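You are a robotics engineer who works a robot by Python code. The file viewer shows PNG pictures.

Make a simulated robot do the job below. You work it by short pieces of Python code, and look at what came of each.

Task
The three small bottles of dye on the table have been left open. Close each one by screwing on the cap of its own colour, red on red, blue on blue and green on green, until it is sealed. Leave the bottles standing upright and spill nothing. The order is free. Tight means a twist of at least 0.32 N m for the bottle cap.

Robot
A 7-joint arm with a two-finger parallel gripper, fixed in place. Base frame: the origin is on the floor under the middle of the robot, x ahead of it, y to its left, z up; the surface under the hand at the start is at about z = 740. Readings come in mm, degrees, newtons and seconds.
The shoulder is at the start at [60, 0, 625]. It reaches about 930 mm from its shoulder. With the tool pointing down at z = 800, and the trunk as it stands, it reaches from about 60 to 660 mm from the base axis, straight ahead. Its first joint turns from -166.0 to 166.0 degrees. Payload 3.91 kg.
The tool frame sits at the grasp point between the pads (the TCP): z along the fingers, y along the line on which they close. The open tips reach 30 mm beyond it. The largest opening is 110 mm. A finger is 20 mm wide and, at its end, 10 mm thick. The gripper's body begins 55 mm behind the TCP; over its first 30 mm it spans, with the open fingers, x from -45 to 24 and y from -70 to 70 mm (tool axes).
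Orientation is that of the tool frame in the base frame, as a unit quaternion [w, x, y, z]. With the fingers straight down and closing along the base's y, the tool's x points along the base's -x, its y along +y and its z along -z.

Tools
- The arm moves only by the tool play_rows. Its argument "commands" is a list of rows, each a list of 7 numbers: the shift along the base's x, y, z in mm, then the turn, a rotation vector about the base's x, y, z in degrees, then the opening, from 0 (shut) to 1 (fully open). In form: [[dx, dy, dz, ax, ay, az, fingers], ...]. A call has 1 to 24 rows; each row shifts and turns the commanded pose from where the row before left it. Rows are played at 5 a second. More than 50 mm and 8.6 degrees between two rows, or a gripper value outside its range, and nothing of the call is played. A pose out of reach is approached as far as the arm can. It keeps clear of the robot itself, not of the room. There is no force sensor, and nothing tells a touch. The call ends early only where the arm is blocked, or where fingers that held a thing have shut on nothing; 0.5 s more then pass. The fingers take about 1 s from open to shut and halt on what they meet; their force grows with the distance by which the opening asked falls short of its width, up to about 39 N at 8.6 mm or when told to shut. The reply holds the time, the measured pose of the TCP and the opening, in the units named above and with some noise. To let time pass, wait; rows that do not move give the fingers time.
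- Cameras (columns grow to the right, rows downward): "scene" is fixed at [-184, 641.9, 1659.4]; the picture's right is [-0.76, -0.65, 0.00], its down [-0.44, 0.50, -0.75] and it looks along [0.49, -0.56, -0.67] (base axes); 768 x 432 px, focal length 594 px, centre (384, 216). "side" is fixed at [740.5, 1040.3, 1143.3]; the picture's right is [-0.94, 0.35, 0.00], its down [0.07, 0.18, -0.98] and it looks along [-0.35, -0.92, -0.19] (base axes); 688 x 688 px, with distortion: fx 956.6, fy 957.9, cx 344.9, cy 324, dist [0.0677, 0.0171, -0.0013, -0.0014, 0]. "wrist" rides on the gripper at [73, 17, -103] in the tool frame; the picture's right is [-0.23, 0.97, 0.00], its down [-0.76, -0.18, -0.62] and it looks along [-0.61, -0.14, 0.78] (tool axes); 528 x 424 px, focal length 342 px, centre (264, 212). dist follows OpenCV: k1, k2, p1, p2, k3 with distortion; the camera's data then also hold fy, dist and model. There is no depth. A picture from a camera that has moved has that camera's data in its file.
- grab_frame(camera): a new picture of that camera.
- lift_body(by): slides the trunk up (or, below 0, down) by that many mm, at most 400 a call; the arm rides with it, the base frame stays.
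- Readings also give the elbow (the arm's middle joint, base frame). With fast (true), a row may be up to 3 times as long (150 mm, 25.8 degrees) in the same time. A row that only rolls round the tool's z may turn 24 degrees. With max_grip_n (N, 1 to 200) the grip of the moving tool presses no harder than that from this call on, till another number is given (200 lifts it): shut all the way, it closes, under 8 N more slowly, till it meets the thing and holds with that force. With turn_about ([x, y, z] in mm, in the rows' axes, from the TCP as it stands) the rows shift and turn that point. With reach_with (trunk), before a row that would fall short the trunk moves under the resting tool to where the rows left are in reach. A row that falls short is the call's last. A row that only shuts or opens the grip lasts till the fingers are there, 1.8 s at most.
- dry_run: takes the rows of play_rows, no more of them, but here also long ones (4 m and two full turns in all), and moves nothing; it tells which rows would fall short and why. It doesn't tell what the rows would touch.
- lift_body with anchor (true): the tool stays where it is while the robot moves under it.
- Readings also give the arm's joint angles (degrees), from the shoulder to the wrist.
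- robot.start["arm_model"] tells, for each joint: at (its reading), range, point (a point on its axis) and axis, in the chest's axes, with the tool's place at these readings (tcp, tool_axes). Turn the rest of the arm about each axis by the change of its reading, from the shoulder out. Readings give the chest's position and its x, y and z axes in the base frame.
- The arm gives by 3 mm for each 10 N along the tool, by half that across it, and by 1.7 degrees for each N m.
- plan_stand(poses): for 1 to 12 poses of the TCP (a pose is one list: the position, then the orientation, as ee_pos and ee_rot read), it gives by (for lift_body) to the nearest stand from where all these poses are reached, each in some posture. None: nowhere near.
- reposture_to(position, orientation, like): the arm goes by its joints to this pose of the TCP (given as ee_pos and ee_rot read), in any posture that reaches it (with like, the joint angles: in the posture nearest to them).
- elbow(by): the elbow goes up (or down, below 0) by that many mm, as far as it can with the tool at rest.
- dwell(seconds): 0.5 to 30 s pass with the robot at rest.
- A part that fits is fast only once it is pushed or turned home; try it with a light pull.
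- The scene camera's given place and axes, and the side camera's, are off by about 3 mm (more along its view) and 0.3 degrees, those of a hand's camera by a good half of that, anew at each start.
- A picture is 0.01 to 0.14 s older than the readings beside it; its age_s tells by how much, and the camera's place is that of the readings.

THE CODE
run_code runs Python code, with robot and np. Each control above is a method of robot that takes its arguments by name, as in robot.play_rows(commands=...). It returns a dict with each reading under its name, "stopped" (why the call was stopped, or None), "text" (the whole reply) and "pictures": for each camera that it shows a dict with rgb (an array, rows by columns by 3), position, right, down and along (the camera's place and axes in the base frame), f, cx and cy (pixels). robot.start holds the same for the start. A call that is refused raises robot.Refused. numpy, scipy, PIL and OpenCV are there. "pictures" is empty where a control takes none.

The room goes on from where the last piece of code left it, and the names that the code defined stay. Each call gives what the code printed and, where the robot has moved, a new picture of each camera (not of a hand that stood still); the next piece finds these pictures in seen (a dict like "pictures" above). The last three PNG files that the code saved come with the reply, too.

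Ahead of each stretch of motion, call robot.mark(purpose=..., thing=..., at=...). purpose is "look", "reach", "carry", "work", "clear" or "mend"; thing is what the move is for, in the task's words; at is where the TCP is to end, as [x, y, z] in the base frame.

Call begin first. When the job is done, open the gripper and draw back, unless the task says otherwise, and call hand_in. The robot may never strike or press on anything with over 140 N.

Request:
begin()

```text
The code runs in /workdir/runs/start0.
time_s: 0.0
ee_pos: [407.3, -25.4, 974.0]
ee_rot: [-0.001, 0.0, 1.0, 0.0]
grip_width: 110.0
joint angles: [49.6, 2.9, 48.7, 62.9, -2.4, 115.2, -1.9]
elbow: [108.5, -15.1, 996.2]
trunk travel left (down, up): [-180.0, 10.0]
chest position: [0.5, 0.1, 624.8]
chest axes: [[1.0, -0.0002, -0.0011], [0.0002, 1.0, -0.0009], [0.0011, 0.0009, 1.0]]
at 0 s; pictures: scene, wrist, side
```

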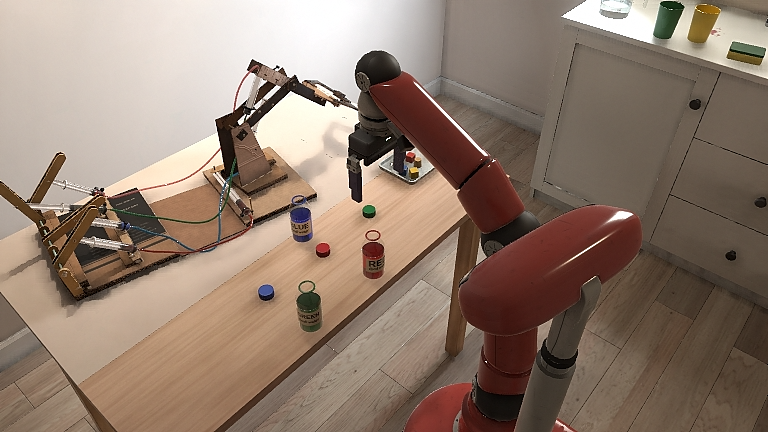

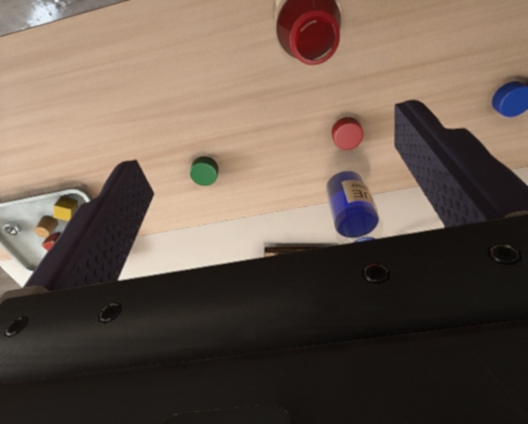

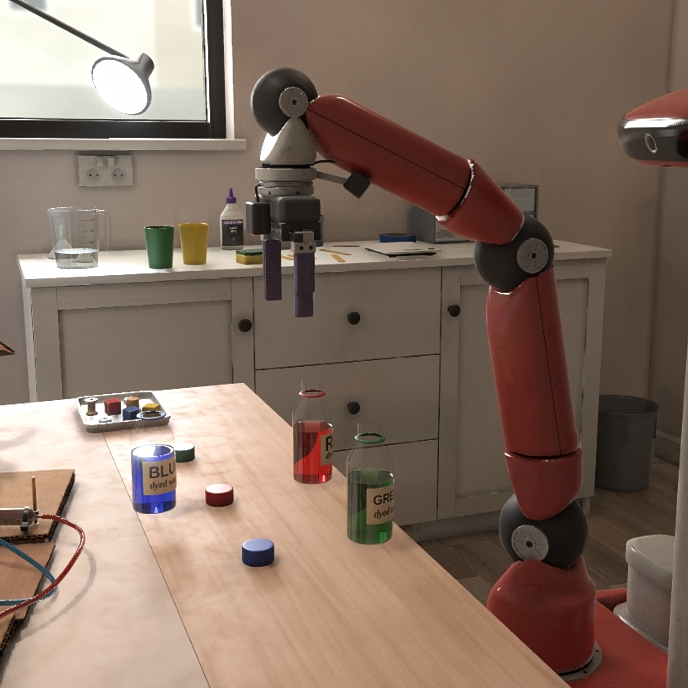

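```python
import cv2, json
from PIL import Image
S=robot.start
print(S.keys())
for k,v in S.items():
    if k!='pictures': print(k,v)
P0=S['pictures']
for n,p in P0.items():
    print(n,{k:(v if k!='rgb' else v.shape) for k,v in p.items()})
def crop(p,x0,y0,x1,y1,s,name,grid=None):
    im=p['rgb'] if isinstance(p,dict) else p
    c=Image.fromarray(im[y0:y1,x0:x1].astype(np.uint8)).resize(((x1-x0)*s,(y1-y0)*s),Image.BICUBIC)
    c.save(name)
crop(P0['scene'],240,180,420,340,6,'a.png')
crop(P0['side'],110,370,410,580,4,'b.png')
crop(P0['wrist'],170,0,528,260,3,'c.png')
```

```text
dict_keys(['stopped', 'text', 'time_s', 'ee_pos', 'ee_rot', 'grip_width', 'joint angles', 'elbow', 'trunk travel left (down, up)', 'chest position', 'chest axes', 'pictures', 'arm_model'])
stopped None
text time_s: 0.0
ee_pos: [407.3, -25.4, 974.0]
ee_rot: [-0.001, 0.0, 1.0, 0.0]
grip_width: 110.0
joint angles: [49.6, 2.9, 48.7, 62.9, -2.4, 115.2, -1.9]
elbow: [108.5, -15.1, 996.2]
trunk travel left (down, up): [-180.0, 10.0]
chest position: [0.5, 0.1, 624.8]
chest axes: [[1.0, -0.0002, -0.0011], [0.0002, 1.0, -0.0009], [0.0011, 0.0009, 1.0]]
time_s 0.0
ee_pos [407.3, -25.4, 974.0]
ee_rot [-0.001, 0.0, 1.0, 0.0]
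grip_width 110.0
joint angles [49.6, 2.9, 48.7, 62.9, -2.4, 115.2, -1.9]
elbow [108.5, -15.1, 996.2]
trunk travel left (down, up) [-180.0, 10.0]
chest position [0.5, 0.1, 624.8]
chest axes [[1.0, -0.0002, -0.0011], [0.0002, 1.0, -0.0009], [0.0011, 0.0009, 1.0]]
arm_model {'at': [49.58, 2.87, 48.74, 62.92, -2.38, 115.16, -1.88], 'range': [[-164.0, 164.0], [-84.0, 118.0], [-147.0, 147.0], [2.0, 147.0], [-164.0, 164.0], [-115.0, 115.0], [-172.0, 172.0]], 'point': [[59.5, -0.4, -167.2], [59.3, -0.6, 0.3], [62.8, -4.9, 112.5], [109.0, -15.7, 373.0], [192.8, -20.1, 454.5], [405.2, -27.2, 554.7], [405.3, -27.2, 484.7]], 'axis': [[0.0011, 0.0009, -1.0], [0.7613, 0.6484, 0.0014], [0.0313, -0.039, 0.9988], [0.0153, 0.9991, 0.0385], [0.9041, -0.0303, 0.4263], [0.033, 0.9995, 0.0009], [0.0012, 0.0009, -1.0]], 'slides': [False, False, False, False, False, False, False], 'tcp': [405.5, -27.1, 349.7], 'tool_axes': [[-1.0, 0.0002, -0.0012], [0.0002, 1.0, 0.0009], [0.0012, 0.0009, -1.0]]}
scene {'position': array([-184. ,  641.9, 1659.4]), 'right': array([-0.7557, -0.6549,  0.    ]), 'down': array([-0.4367,  0.504 , -0.7451]), 'along': array([ 0.488 , -0.5631, -0.6669]), 'f': 593.5, 'cx': 384.0, 'cy': 216.0, 'age_s': 0.026, 'rgb': (432, 768, 3)}
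wrist {'position': array([ 335.3,   -8.7, 1076.8]), 'right': array([ 0.2278,  0.9737, -0.0027]), 'down': array([ 0.7617, -0.1765,  0.6233]), 'along': array([ 0.6065, -0.1441, -0.7819]), 'f': 342.5, 'cx': 264.0, 'cy': 212.0, 'age_s': 0.041, 'rgb': (424, 528, 3)}
side {'position': array([ 740.5, 1040.3, 1143.3]), 'right': array([-0.9353,  0.3538,  0.    ]), 'down': array([ 0.0689,  0.182 , -0.9809]), 'along': array([-0.347 , -0.9174, -0.1946]), 'f': 956.6, 'cx': 344.9, 'cy': 324.0, 'fy': 957.9, 'dist': array([ 0.0677,  0.0171, -0.0013, -0.0014,  0.    ]), 'model': 'radial', 'age_s': 0.043, 'rgb': (688, 688, 3)}
at 0 s; pictures: a.png, b.png, c.png
```

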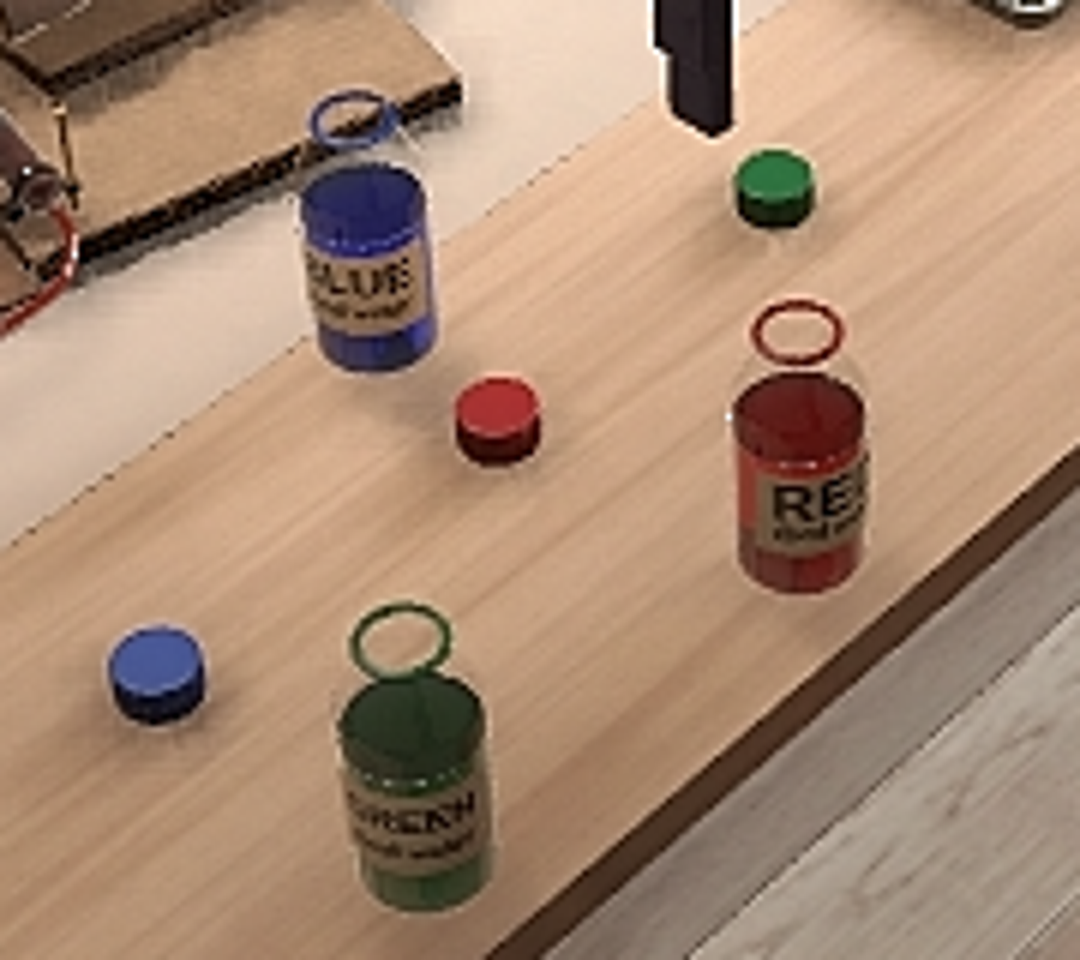

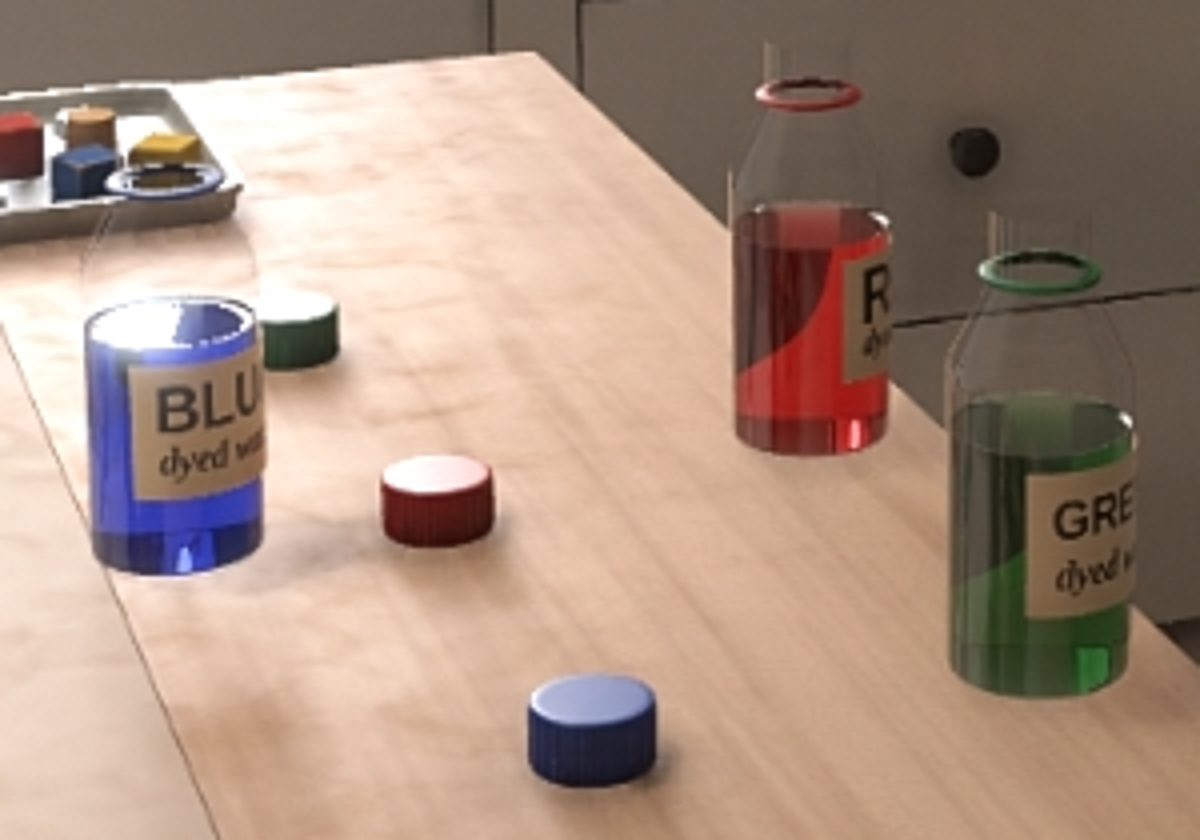

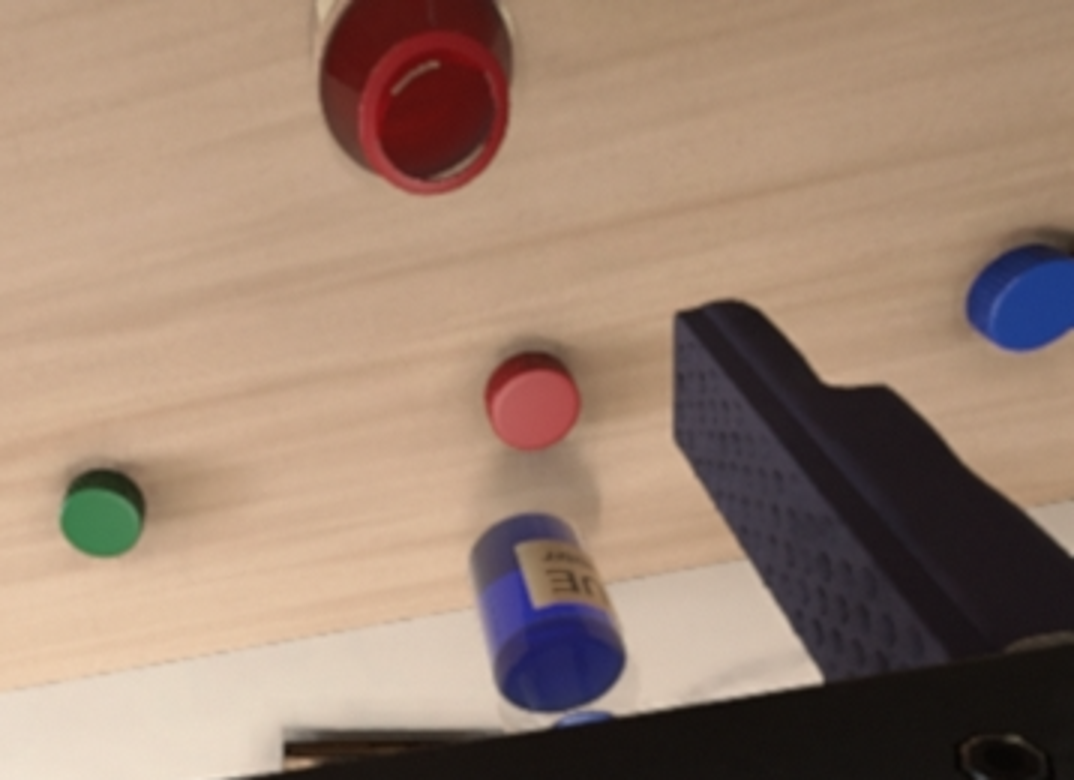

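```python
from scipy.spatial.transform import Rotation as R
from scipy.optimize import least_squares
def proj(p,X):
    X=np.atleast_2d(np.array(X,float))-p['position']
    z=X@p['along']; x=X@p['right']/z; y=X@p['down']/z
    if 'dist' in p:
        k1,k2,p1,p2,k3=p['dist']; r2=x*x+y*y; g=1+k1*r2+k2*r2*r2+k3*r2**3
        x,y=x*g+2*p1*x*y+p2*(r2+2*x*x), y*g+p1*(r2+2*y*y)+2*p2*x*y
    return np.stack([p['cx']+p['f']*x,p['cy']+p.get('fy',p['f'])*y],1)
def ray(p,u,v):
    x=(u-p['cx'])/p['f']; y=(v-p['cy'])/p.get('fy',p['f'])
    if 'dist' in p:
        x,y=cv2.undistortPoints(np.array([[[x,y]]],float),np.eye(3),np.array(p['dist']))[0,0]
    d=p['along']+x*p['right']+y*p['down']; return d/np.linalg.norm(d)
def onz(p,u,v,z):
    d=ray(p,u,v); return p['position']+d*(z-p['position'][2])/d[2]
def tri(obs):
    A=np.zeros((3,3));b=np.zeros(3)
    for p,u,v in obs:
        d=ray(p,u,v);M=np.eye(3)-np.outer(d,d);A+=M;b+=M@p['position']
    X=np.linalg.solve(A,b)
    return X,[np.round(proj(p,X)[0]-[u,v],1) for p,u,v in obs]
def grab(cam,n=8):
    ps=[]
    for i in range(n):
        r=robot.grab_frame(camera=cam); ps.append(r['pictures'][cam])
    p=dict(ps[-1]); p['rgb']=np.mean([q['rgb'].astype(float) for q in ps],0)
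    for k in ['position','right','down','along']: p[k]=np.mean([q[k] for q in ps],0)
    return p
r=robot.grab_frame(camera='wrist'); print({k:v for k,v in r.items() if k!='pictures'})
A0={c:grab(c) for c in ['scene','side','wrist']}
sc,sd,wr=A0['scene'],A0['side'],A0['wrist']
np.set_printoptions(precision=1,suppress=True)
def a(u,v): return (sc,240+u/6,180+v/6)
def b(u,v): return (sd,110+u/4,370+v/4)
def c(u,v): return (wr,170+u/3,v/3)
for n,o in dict(capR=[a(497,405),b(437,473),c(533,408)],capG=[a(775,176),b(290,306),c(102,520)],capB=[a(157,659),b(592,696),c(1037,304)],
  ringR=[a(798,332),b(808,94),c(434,113)],ringG=[a(401,641),b(1040,271)],ringB=[a(354,118),b(165,180)]).items():
    print(n,tri(o[:2]), tri(o))
crop(sd,280,370,410,560,6,'a.png')
crop(sd,120,390,290,580,6,'b.png')
```

```text
{'stopped': None, 'text': 'taken', 'taken': ''}
capR (array([512. ,  40.7, 754.4]), [array([-0.1, -0.3]), array([0.3, 0.5])]) (array([511.2,  39. , 752.9]), [array([ 0.8, -0.1]), array([0.7, 1.1]), array([1.1, 2. ])])
capG (array([ 521.1, -118.8,  753.9]), [array([-0.1, -0.5]), array([0.6, 0.7])]) (array([ 520.3, -120.4,  752.8]), [array([ 0.6, -0.3]), array([0.9, 1.1]), array([1. , 1.6])])
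capB (array([511.8, 200.3, 754.9]), [array([-0. , -0.3]), array([0.4, 0.5])]) (array([511. , 199. , 753.4]), [array([ 0.8, -0. ]), array([0.9, 1.3]), array([1. , 2.1])])
ringR (array([392. ,  10.9, 844.2]), [array([-0.1, -0.3]), array([0.3, 0.4])]) (array([390.8,  10.5, 844. ]), [array([ 0.5, -0.1]), array([1.1, 0.5]), array([0.7, 3.5])])
ringG (array([392.1, 191.3, 845. ]), [array([-0. , -0.3]), array([0.3, 0.4])]) (array([392.1, 191.3, 845. ]), [array([-0. , -0.3]), array([0.3, 0.4])])
ringB (array([582.8,  32.8, 844.9]), [array([-0. , -0.1]), array([0.1, 0.2])]) (array([582.8,  32.8, 844.9]), [array([-0. , -0.1]), array([0.1, 0.2])])
at 0 s; pictures: a.png, b.png
```

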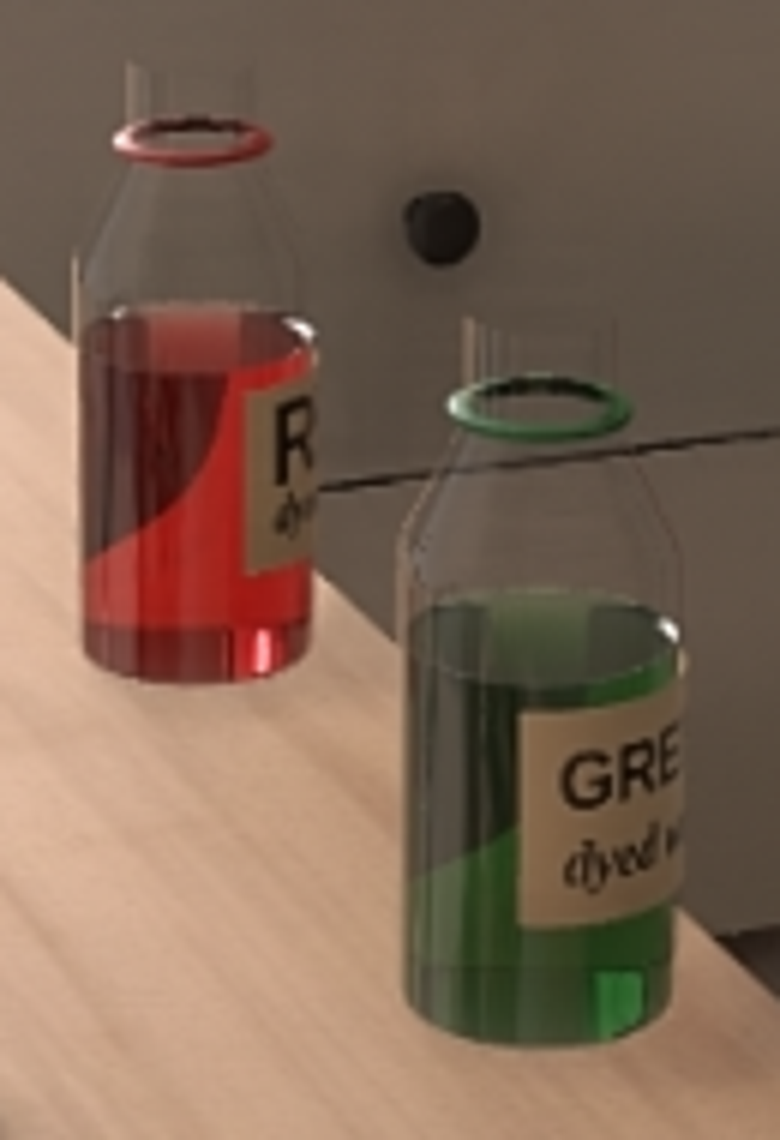

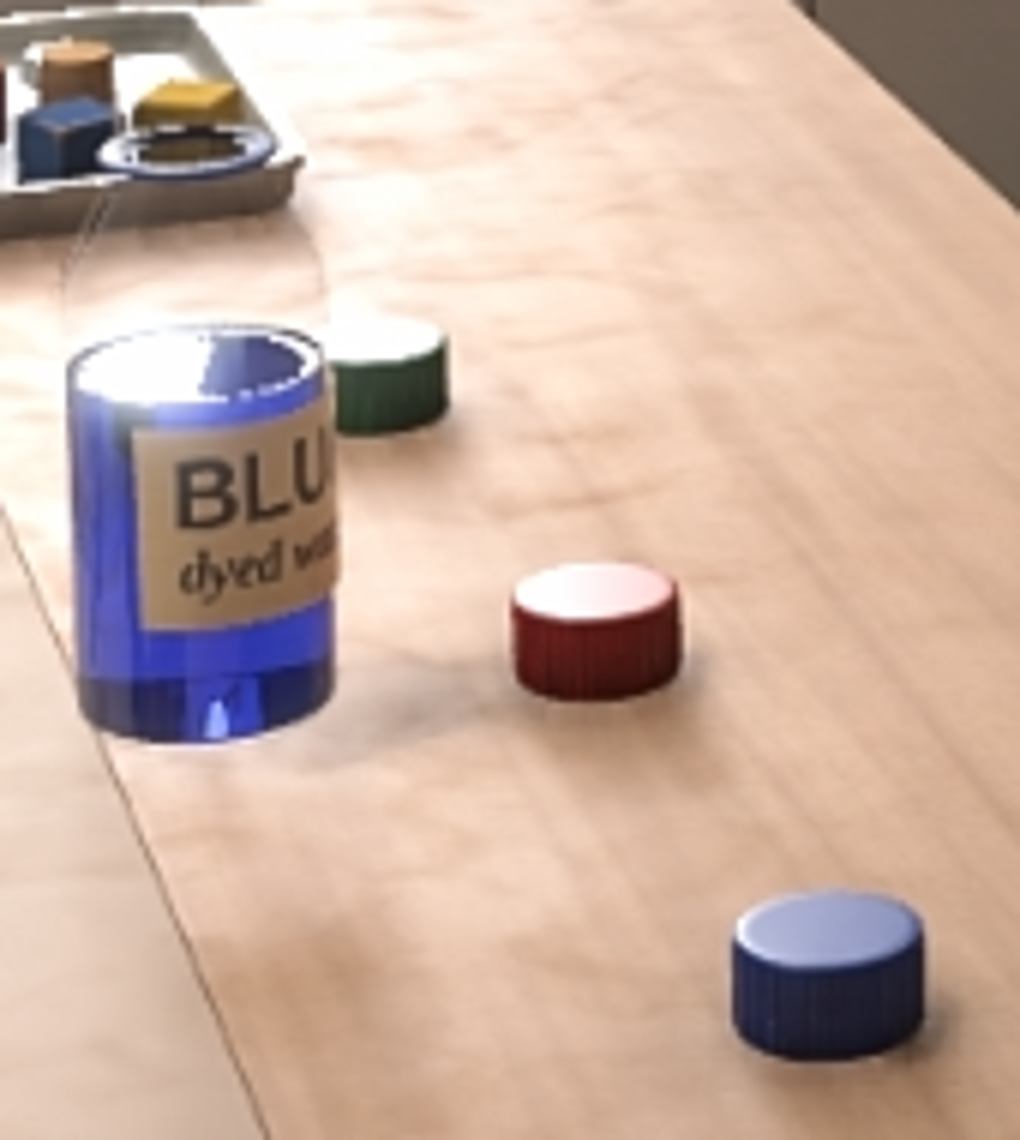

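```python
from scipy.ndimage import map_coordinates, gaussian_filter1d
TH=np.linspace(0,2*np.pi,360,endpoint=False)
def circ(c,r,dz=0,ax=None):
    P=np.stack([r*np.cos(TH),r*np.sin(TH),np.full_like(TH,dz)],1)
    if ax is not None: P=R.from_rotvec(ax).apply(P)
    return P+np.array(c)
def cap_pts(c,r=15.3,h=16,ax=None):   # c = top centre
    return np.vstack([circ(c,r-0.8,0,ax),circ(c,r,-0.8,ax),circ(c,r,-h,ax)])
def ring_pts(c,r=15.5,t=1.5):
    return np.vstack([circ(c,r-t+t*np.cos(a),t*np.sin(a)) for a in np.linspace(-np.pi/2,np.pi/2,9)])
def dirs(n=48):
    a=np.linspace(0,2*np.pi,n,endpoint=False); return np.stack([np.cos(a),np.sin(a)],1)
def edges(p,pts,w=2.5,n=48,sign=0):
    uv=proj(p,pts).astype(np.float32); H=cv2.convexHull(uv)[:,0].astype(float)
    H=np.vstack([H,H[:1]]); s=np.r_[0,np.cumsum(np.linalg.norm(np.diff(H,axis=0),axis=1))]
    f=lambda t:np.stack([np.interp(t%s[-1],s,H[:,0]),np.interp(t%s[-1],s,H[:,1])],1)
    t=np.linspace(0,s[-1],n,endpoint=False); Q=f(t); T=f(t+0.4)-f(t-0.4); T/=np.linalg.norm(T,axis=1)[:,None]
    N=np.stack([T[:,1],-T[:,0]],1); N*=np.sign(np.sum(N*(Q-Q.mean(0)),1))[:,None]
    ss=np.arange(-w-1,w+1.01,0.1); out=[]
    for q,nn in zip(Q,N):
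        L=q+ss[:,None]*nn
        if L.min()<1 or L[:,0].max()>p['rgb'].shape[1]-1 or L[:,1].max()>p['rgb'].shape[0]-1: continue
        pr=np.stack([map_coordinates(p['rgb'][...,k].astype(float),[L[:,1]-.5,L[:,0]-.5],order=1) for k in range(3)],1)
        G=gaussian_filter1d(pr,5,axis=0,order=1)*10
        g=np.linalg.norm(G,axis=1)
        if sign: g=g*(np.sign(G.sum(1))==sign)
        g[:10]=0; g[-10:]=0; i=np.argmax(g)
        if i<=10 or i>=len(ss)-11 or g[i]<4: continue
        out.append([*L[i],*nn,g[i]])
    return np.array(out)
def resid(p,pts,E):
    uv=proj(p,pts); return (uv@E[:,2:4].T).max(0)-np.sum(E[:,:2]*E[:,2:4],1)
def show(p,items,name,pad=12,s=8):
    allp=np.vstack([proj(p,pts) for pts,E in items]); x0,y0=np.maximum(allp.min(0)-pad,0).astype(int); x1,y1=np.minimum(allp.max(0)+pad,p['rgb'].shape[1::-1]).astype(int)
    s=max(1,min(s,1100//max(x1-x0,y1-y0)))
    im=cv2.resize(np.clip(p['rgb'][y0:y1,x0:x1],0,255).astype(np.uint8),None,fx=s,fy=s,interpolation=cv2.INTER_CUBIC)
    for pts,E in items:
        H=cv2.convexHull(((proj(p,pts)-[x0,y0])*s).astype(np.float32)); cv2.polylines(im,[H.astype(np.int32)],True,(255,255,0),1)
        if E is not None:
            for e in E: cv2.circle(im,tuple(((e[:2]-[x0,y0])*s).astype(int).tolist()),2,(0,255,255),-1)
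    if name: Image.fromarray(im).save(name)
    return im
def fit1(p,fn,c,w=3,free=(0,1),keep=None):
    # slide the model in the picture plane to lock onto the outline
    c=np.array(c,float)
    for ww in (w,2,1.5):
        E=edges(p,fn(c),ww)
        if keep: E=E[keep(E)]
        s=least_squares(lambda d:resid(p,fn(c+d[0]*p['right']+d[1]*p['down']),E),[0,0],loss='soft_l1',f_scale=0.3,diff_step=None)
        c=c+s.x[0]*p['right']+s.x[1]*p['down']
    return c,E,s.fun
def montage(ims,name,n=5):
    h=max(i.shape[0] for i in ims); w=max(i.shape[1] for i in ims); M=np.zeros((h*((len(ims)+n-1)//n),w*min(n,len(ims)),3),np.uint8)
    for k,i in enumerate(ims): M[(k//n)*h:(k//n)*h+i.shape[0],(k%n)*w:(k%n)*w+i.shape[1]]=i
    Image.fromarray(M).save(name)
X=dict(capR=[512,40.7,754.4],capG=[521.1,-118.8,753.9],capB=[511.8,200.3,754.9],ringR=[392,10.9,844.2],ringG=[392.1,191.3,845],ringB=[582.8,32.8,844.9])
OBS=[];ims=[]
for cn,p in A0.items():
    for n,c0 in X.items():
        if cn=='wrist' and n in('ringG','ringB'): continue
        if cn=='side' and n in('capG',): continue
        fn=cap_pts if n[0]=='c' else ring_pts
        if cn=='wrist':
            uv=dict(capR=c(533,408),capG=c(102,520),capB=c(1037,304),ringR=c(434,113))[n]; c0=onz(*uv,c0[2])
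        cc,E,rs=fit1(p,fn,c0,w=3 if n[0]=='c' else 1.5)
        print(cn,n,cc,len(E),'mean %.2f sd %.2f'%(np.median(rs),rs.std()))
        OBS.append(dict(cam=cn,p=p,n=n,E=E)); ims.append(show(p,[(fn(cc),E)],None,pad=5,s=5))
montage(ims,'a.png')
crop(sd,230,130,380,330,5,'b.png')
crop(sc,330,90,430,215,8,'c.png')
```

```text
scene capR [511.7  41.2 753.8] 48 mean 0.10 sd 0.17
scene capG [ 520.9 -118.6  753.6] 48 mean 0.15 sd 0.18
scene capB [512.1 201.2 754.3] 48 mean 0.10 sd 0.16
scene ringR [391.1  12.1 842.5] 46 mean 0.17 sd 0.67
scene ringG [391.7 191.6 844.4] 41 mean 0.10 sd 0.47
scene ringB [582.1  33.1 844.2] 41 mean -0.05 sd 0.48
side capR [512.2  40.5 754.8] 48 mean 0.10 sd 0.38
side capB [512.2 200.1 755. ] 48 mean -0.02 sd 0.23
side ringR [392.2  10.8 844.4] 43 mean 0.30 sd 0.29
side ringG [392.6 191.2 844.4] 46 mean 0.38 sd 0.62
side ringB [582.3  32.7 846.4] 41 mean 0.09 sd 0.67
wrist capR [509.4  38.7 755.3] 48 mean 0.20 sd 0.20
wrist capG [ 519.  -121.3  755.2] 48 mean 0.40 sd 0.24
wrist capB [509.2 198.5 755.7] 34 mean 0.22 sd 0.34
wrist ringR [389.3  10.1 844.7] 47 mean 0.01 sd 0.33
at 0 s; pictures: a.png, b.png, c.png
```

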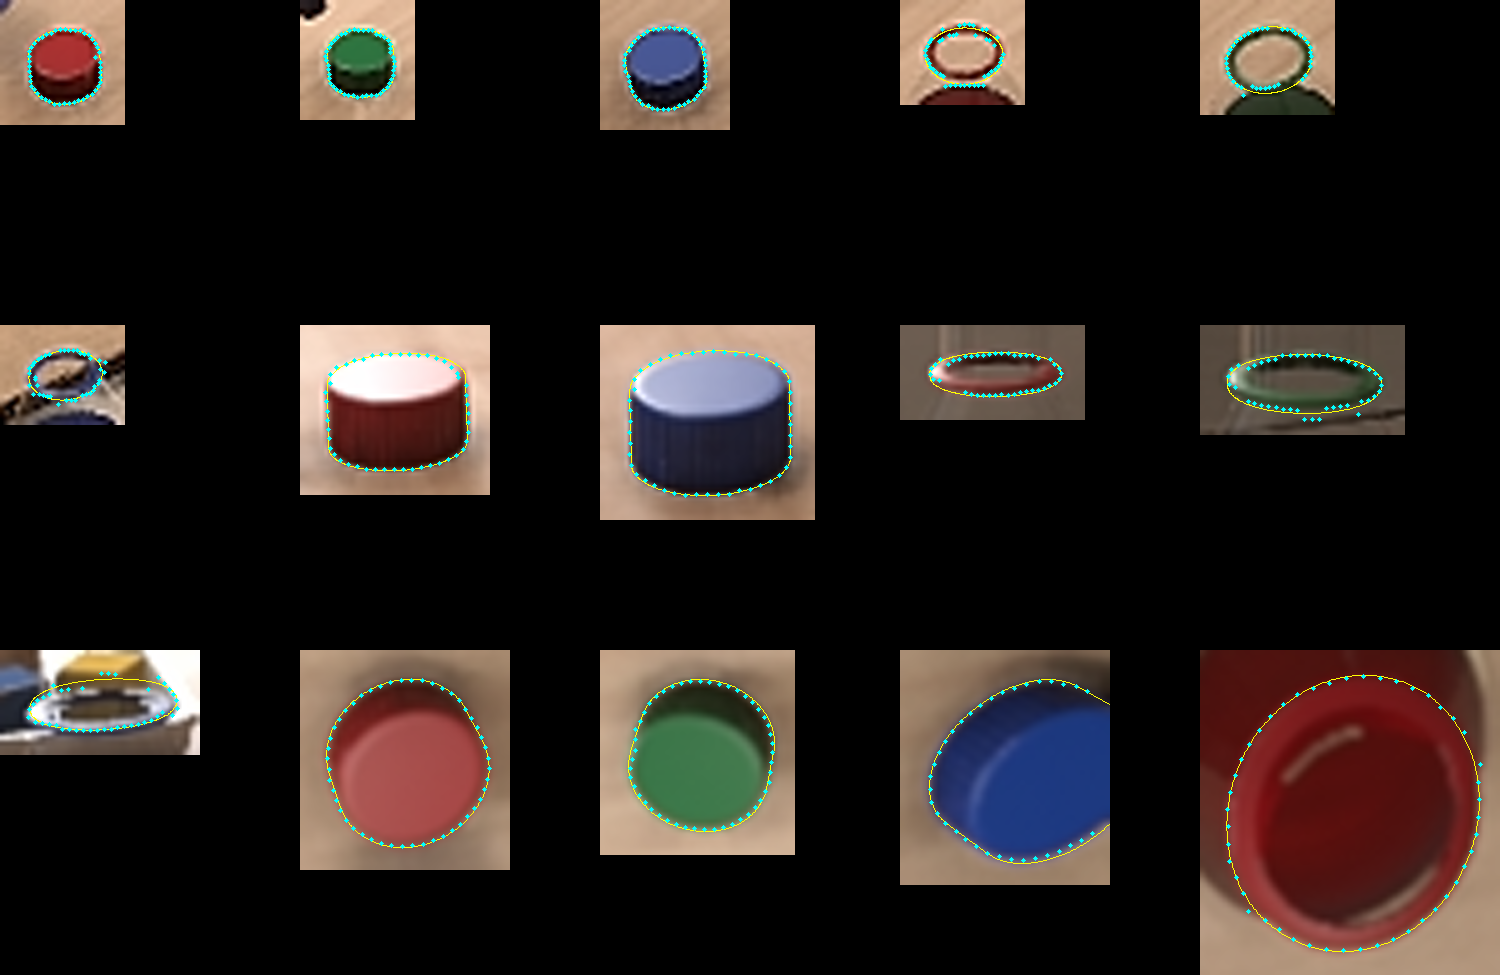

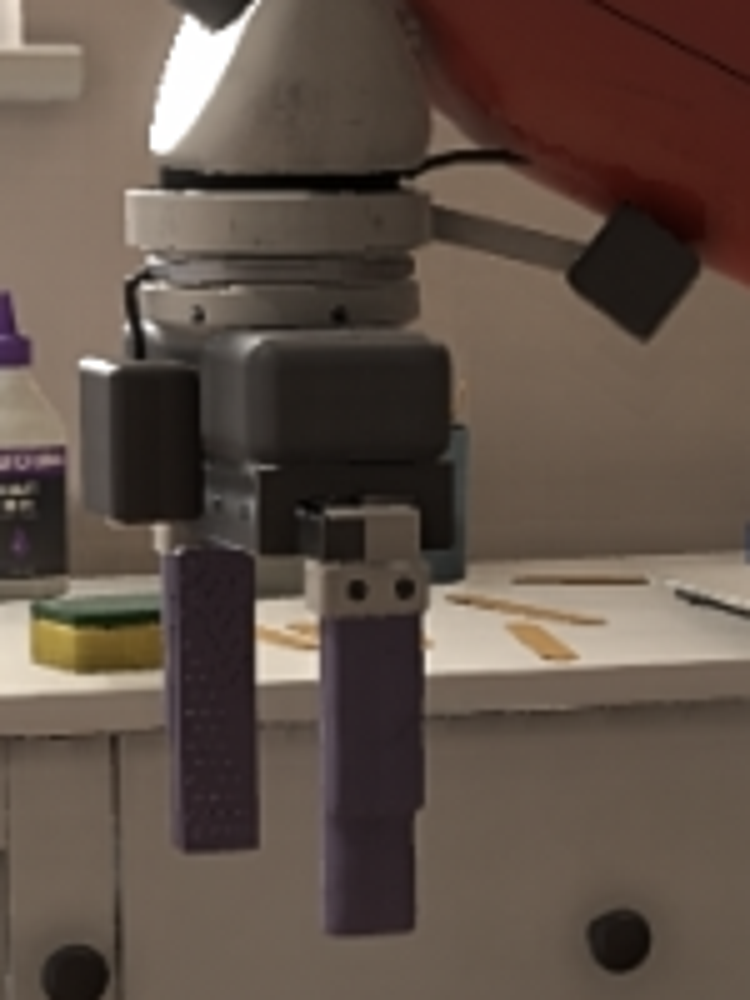

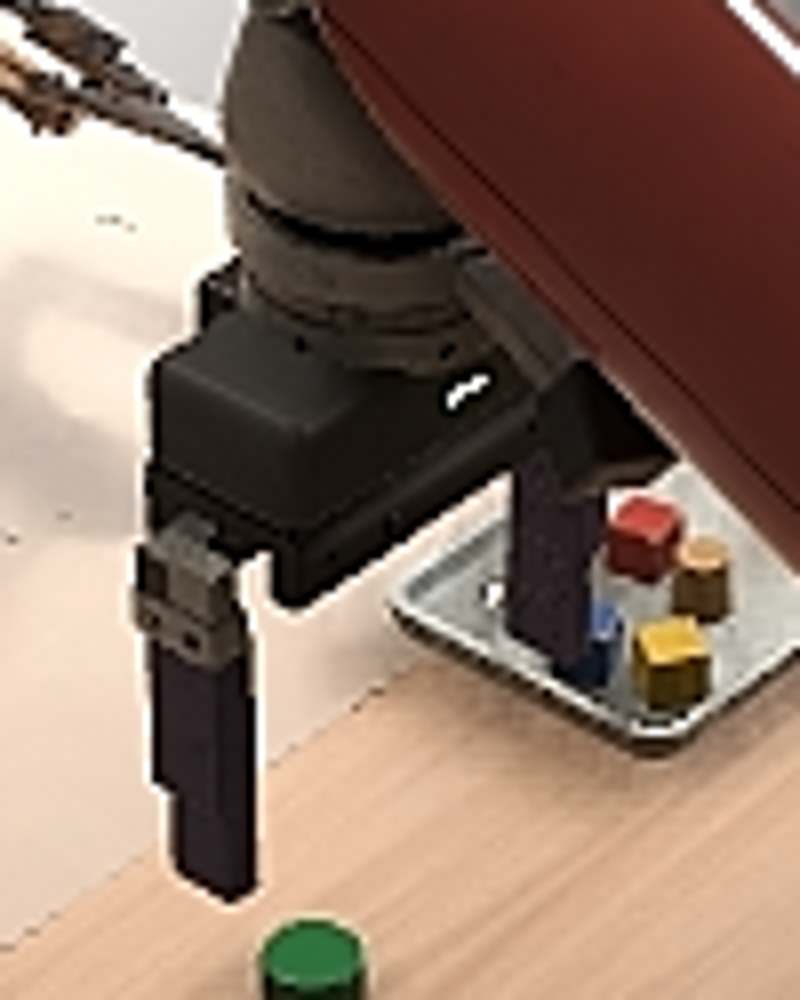

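```python
def Rq(q): return R.from_quat([q[1],q[2],q[3],q[0]])
R0=R.from_quat([0,1,0,0])
def Ryaw(psi): return R.from_euler('z',psi,degrees=True)*R0
Rt=Rq(S['ee_rot']); pt=np.array(S['ee_pos'])
for sy in (1,-1):
    for sx in (-1,1):
        for yy in (55,65):
            P=pt+Rt.apply([sx*10,sy*yy,30])
            print(sx,sy*yy,'side',(proj(sd,P)[0]-[230,130])*5,'scene',(proj(sc,P)[0]-[330,90])*8,'wrist',proj(wr,P)[0])
r=robot.dry_run(commands=[[112,-95,-140,0,0,90,0.5],[0,0,-62,0,0,0,0.5],[0,0,130,0,0,0,0.5],[-128,312,0,0,0,90,0.5],[0,0,-25,0,0,0,0.5],[0,0,0,0,0,-160,0.5],[0,0,0,0,0,-160,0.5]])
print(r['text'])
ps=[robot.grab_frame(camera='wrist')['pictures']['wrist'] for i in range(4)]
for p in ps: print(p['position'],p['right'].tolist(),p['along'].tolist())
```

```text
-1 55 side [329.3 922.4] scene [204.8 845.8] wrist [394.3 149.2]
-1 65 side [343.1 930.2] scene [175.7 866.5] wrist [418.3 144.5]
1 55 side [413.4 916.5] scene [267.7 881.7] wrist [394.5 105.3]
1 65 side [427.8 924.1] scene [238.6 902.9] wrist [420.7  99.6]
-1 -55 side [192.2 845. ] scene [507.3 630.7] wrist [157.9 195.9]
-1 -65 side [180.9 838.7] scene [533.3 612.3] wrist [138.6 199.7]
1 -55 side [270.  840.1] scene [569.4 663. ] wrist [139.1 160.2]
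1 -65 side [258.2 833.8] scene [595.3 644.2] wrist [118.5 164.7]
every row is in reach
[ 335.3   -8.7 1076.8] [0.2278, 0.9737, -0.0027] [0.6065, -0.1441, -0.7819]
[ 335.3   -8.7 1076.8] [0.2278, 0.9737, -0.0027] [0.6065, -0.1441, -0.7819]
[ 335.3   -8.7 1076.8] [0.2278, 0.9737, -0.0027] [0.6065, -0.1441, -0.7819]
[ 335.3   -8.7 1076.8] [0.2278, 0.9737, -0.0027] [0.6065, -0.1441, -0.7819]
at 0 s; pictures: scene, wrist, side
```

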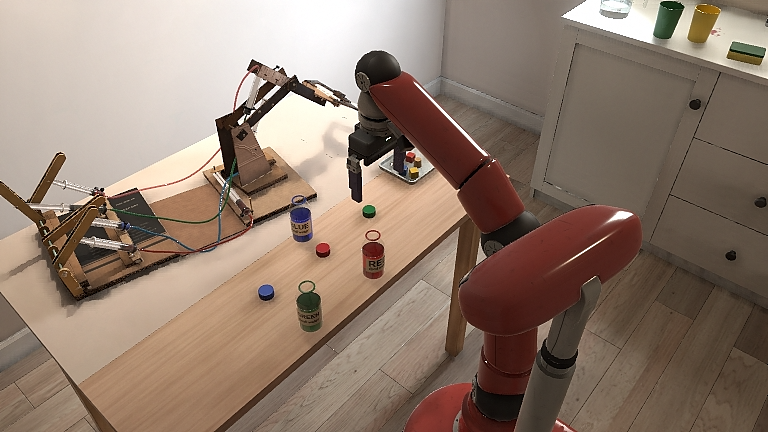

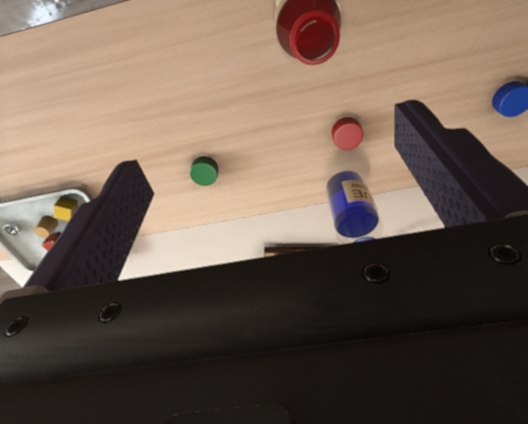

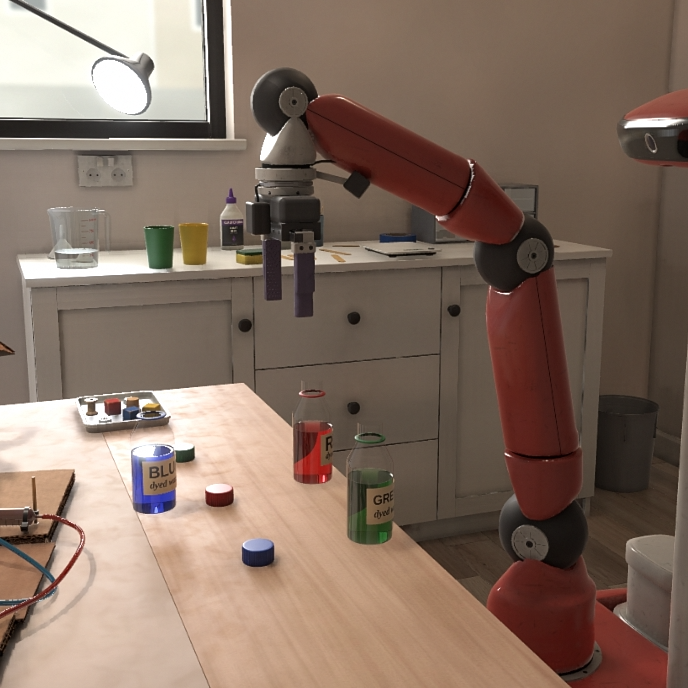

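```python
cmd=dict(p=np.array(S['ee_pos'],float),psi=0.0,g=1.0)
LOG=[]
def state(r):
    Rm=Rq(r['ee_rot']); M=Rm.as_matrix()
    psi=np.degrees(np.arctan2(-M[1,0],-M[0,0])); psi=cmd['psi']+(psi-cmd['psi']+180)%360-180
    print('t',r['time_s'],'pos',r['ee_pos'],'cmd',cmd['p'],'psi %.2f cmd %.2f'%(psi,cmd['psi']),'tilt(deg) %.2f %.2f'%tuple(np.degrees(M[:2,2])),'grip',r['grip_width'],'stopped',r['stopped']); print('  joints',r['joint angles'],'elbow',r['elbow'],'chest',r['chest position'])
def play(W,**kw):
    # W: absolute waypoints [x,y,z,psi,g]
    rows=[];p=cmd['p'].copy();psi=cmd['psi']
    for w in W:
        rows.append([*(np.array(w[:3])-p).tolist(),0,0,float(w[3]-psi),float(w[4])]); p=np.array(w[:3],float); psi=w[3]
    r=robot.play_rows(commands=rows,**kw)
    cmd.update(p=p,psi=float(psi),g=float(W[-1][4])); LOG.append((dict(cmd),r)); state(r)
    if r['stopped']: print(r['text'])
    return r
def ease(n,k=2):
    v=np.ones(n)
    for i in range(min(k,n//2)): v[i]=v[-1-i]=(i+1)/(k+1)
    return np.cumsum(v)/v.sum()
def line(p,psi=None,g=None,n=5,k=2,via=None):
    psi=cmd['psi'] if psi is None else psi; g=cmd['g'] if g is None else g
    C=[cmd['p']]+[np.array(v,float) for v in (via or [])]+[np.array(p,float)]
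    from math import comb
    m=len(C)-1; tt=np.linspace(0,1,400)
    B=sum(comb(m,i)*(tt**i*(1-tt)**(m-i))[:,None]*C[i] for i in range(m+1))
    W=[]
    for s in ease(n,k):
        W.append([*[np.interp(s,tt,B[:,j]) for j in range(3)],cmd['psi']+s*(psi-cmd['psi']),min(1,max(0,cmd['g']+s*(g-cmd['g'])))])
    return W
robot.mark(purpose='reach',thing='green cap',at=[518.7,-120.5,773])
r=play(line([518.7,-120.5,805],psi=80,g=0.5,n=12,via=[[518.7,-120.5,920]]))
A1={c_:grab(c_) for c_ in ['scene','side','wrist']}; r1=r
crop(A1['wrist'],130,20,400,260,4,'a.png')
```

```text
t 3.7 pos [518.5, -121.4, 803.6] cmd [ 518.7 -120.5  805. ] psi 79.86 cmd 80.00 tilt(deg) -0.15 0.18 grip 54.0 stopped None
  joints [56.9, 21.6, 59.7, 77.3, -18.4, 91.5, -79.4] elbow [170.3, -111.8, 962.9] chest [1.1, -0.4, 625.1]
at 4 s; pictures: scene, wrist, side, a.png
```

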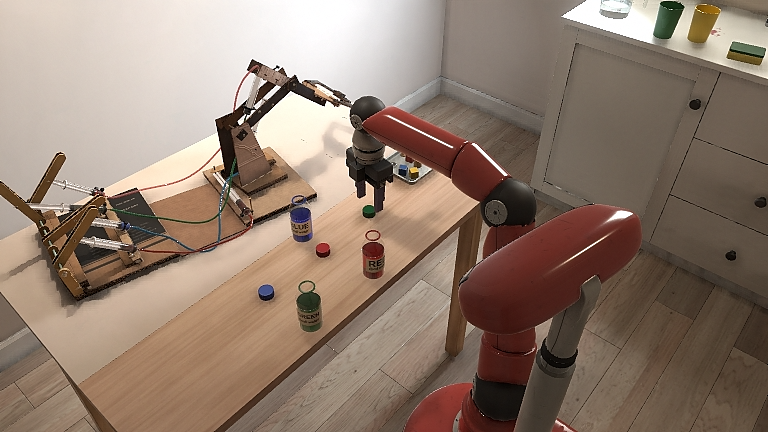

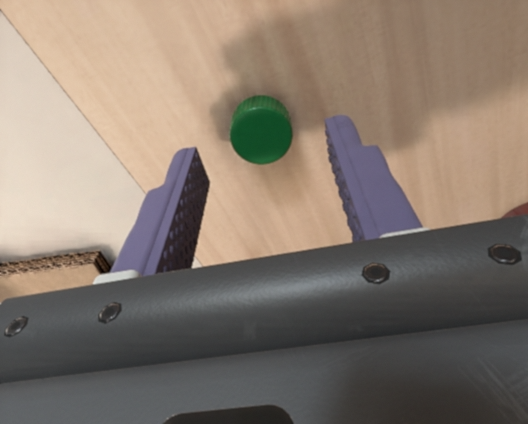

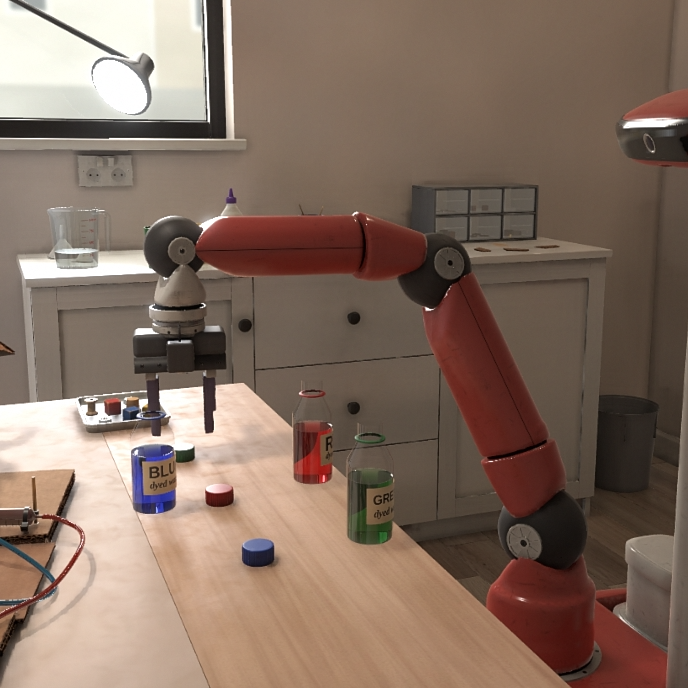

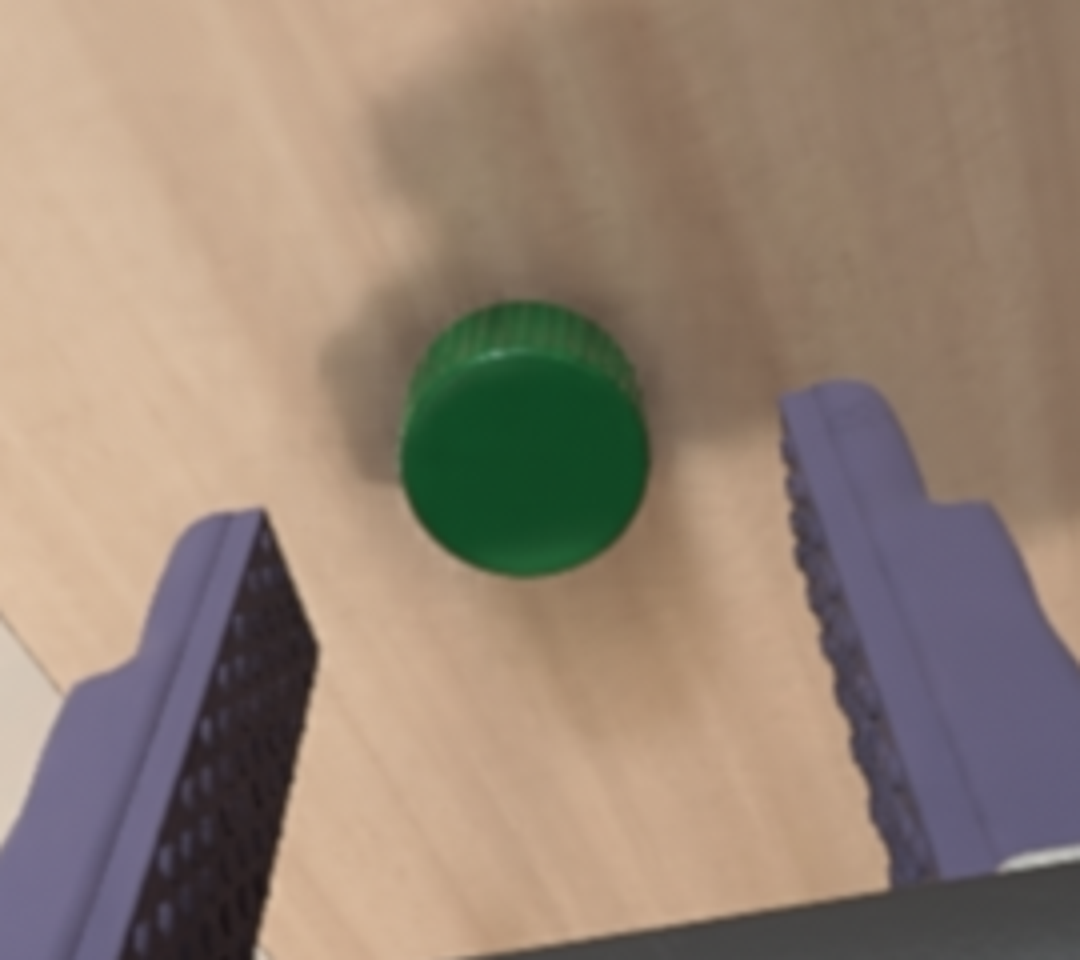

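```python
w1=A1['wrist']; np.set_printoptions(precision=2,suppress=True)
cc,E,rs=fit1(w1,cap_pts,onz(w1,130+525/4,20+465/4,756),w=4)
print(cc,np.median(rs),rs.std())
OBS.append(dict(cam='wrist',p=w1,n='capG',E=E))
E0=[o for o in OBS if o['cam']=='wrist' and o['n']=='capG'][0]['E']
s=least_squares(lambda x:np.r_[resid(w1,cap_pts(x[:3],x[3],x[4]),E)-x[5],resid(wr,cap_pts(x[:3],x[3],x[4]),E0)-x[5]],[*cc,15.3,16,0],loss='soft_l1',f_scale=.3); print(s.x,s.fun.std())
s2=least_squares(lambda x:resid(w1,cap_pts([x[0],x[1],740+x[3]],x[2],x[3]),E),[*cc[:2],15.3,16],loss='soft_l1',f_scale=.3); print(s2.x,s2.fun.std())
Rt=Rq(r1['ee_rot']); pt=np.array(r1['ee_pos'])
print('cam in tool',Rt.inv().apply(w1['position']-pt),[Rt.inv().apply(w1[k]).round(4).tolist() for k in('right','down','along')])
for sy in (1,-1):
    for sx in (-1,1):
        P=pt+Rt.apply([sx*10,sy*27,30]); print(sx,sy,(proj(w1,P)[0]-[130,20])*4,(proj(A1['side'],P)[0]-[125,360])*8)
show(w1,[(cap_pts(s.x[:3],s.x[3],s.x[4]),E)],'a.png')
crop(A1['side'],125,360,235,470,8,'b.png')
```

```text
[ 518.48 -121.98  756.55] 0.5008115219542901 0.24945055453225679
[ 518.72 -121.4   755.2    15.43   15.66    0.42] 0.2565566868342506
[ 518.55 -121.72   15.09   15.96] 0.23738823683400453
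cam in tool [  73.2    18.06 -104.33] [[-0.2265, 0.974, 0.0005], [-0.7628, -0.177, -0.622], [-0.6057, -0.1413, 0.783]]
-1 1 [781.12 575.63] [649.92 580.01]
1 1 [758.36 412.27] [644.47 542.76]
-1 -1 [324.65 665.53] [299.76 601.35]
1 -1 [266.15 517.76] [299.81 563.42]
at 4 s; pictures: a.png, b.png
```

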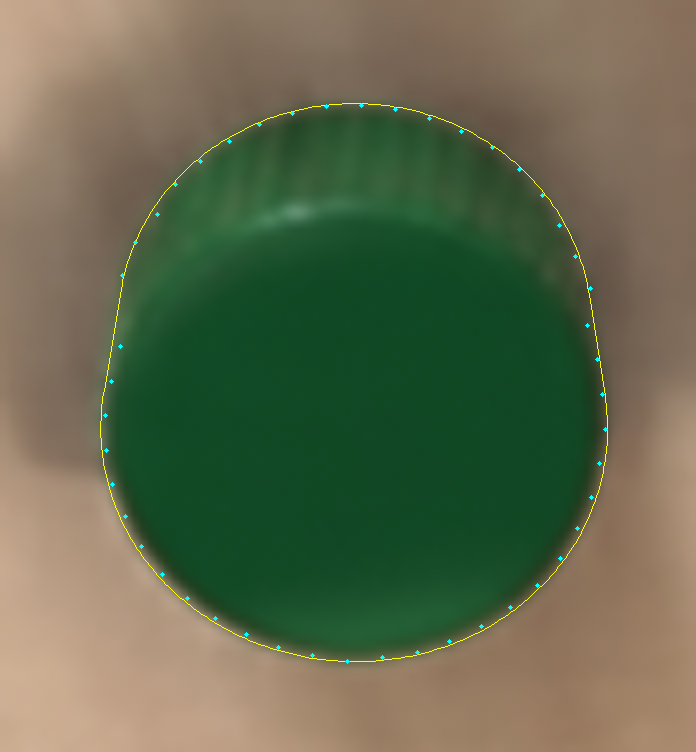

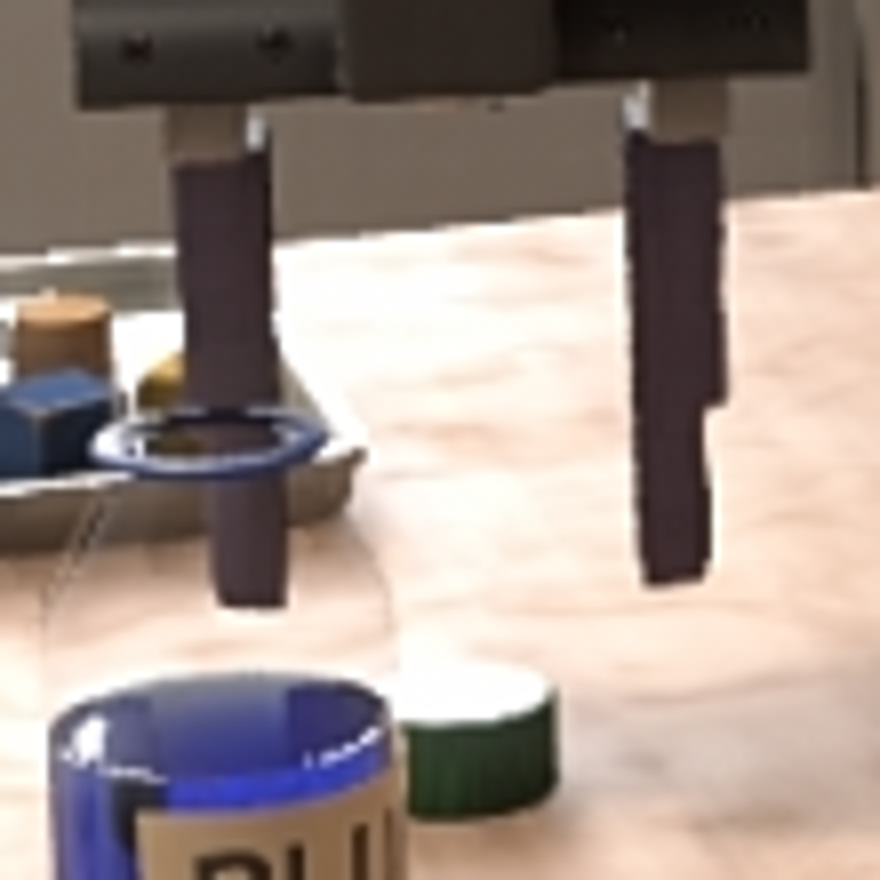

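```python
print(r1['text']); print(r1['pictures'].keys())
for p in [r1['pictures'].get('wrist'),w1,seen['wrist'],robot.grab_frame(camera='wrist')['pictures']['wrist']]:
    if p: print(p['position'],p['right'].tolist(),p['down'].tolist(),p['along'].tolist(),p['age_s'])
Rt=Rq(S['ee_rot']); pt=np.array(S['ee_pos'])
print('cam in tool',Rt.inv().apply(wr['position']-pt),[Rt.inv().apply(wr[k]).round(4).tolist() for k in('right','down','along')])
crop(wr,110,140,180,210,10,'a.png');crop(wr,375,90,445,160,10,'b.png')
```

```text
time_s: 3.7
ee_pos: [518.5, -121.4, 803.6]
ee_rot: [0.0, -0.642, 0.767, 0.002]
grip_width: 54.0
joint angles: [56.9, 21.6, 59.7, 77.3, -18.4, 91.5, -79.4]
elbow: [170.3, -111.8, 962.9]
joints allow a turn about the tool's z of: [260.0, -120.0]
trunk travel left (down, up): [-180.0, 10.0]
chest position: [1.1, -0.4, 625.1]
chest axes: [[1.0, 0.0, -0.0018], [0.0, 1.0, 0.0], [0.0018, 0.0, 1.0]]
dict_keys([])
[ 488.1 -190.6  907.8] [-0.9188999999999999, 0.39440000000000003, 0.0030999999999999995] [0.3101, 0.7178, 0.6234000000000001] [0.2437, 0.5738, -0.7819000000000002] 0.025
[ 488.1 -190.6  907.8] [-0.9189, 0.3944, 0.0031] [0.3101, 0.7178, 0.6234] [0.2437, 0.5738, -0.7819] 0.025
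[ 488.1 -190.6  907.8] [-0.9189, 0.3944, 0.0031] [0.3101, 0.7178, 0.6234] [0.2437, 0.5738, -0.7819] 0.025
cam in tool [  72.21   16.7  -102.66] [[-0.2278, 0.9737, 0.0022], [-0.7605, -0.1765, -0.6248], [-0.6081, -0.1441, 0.7807]]
at 4 s; pictures: a.png, b.png
```

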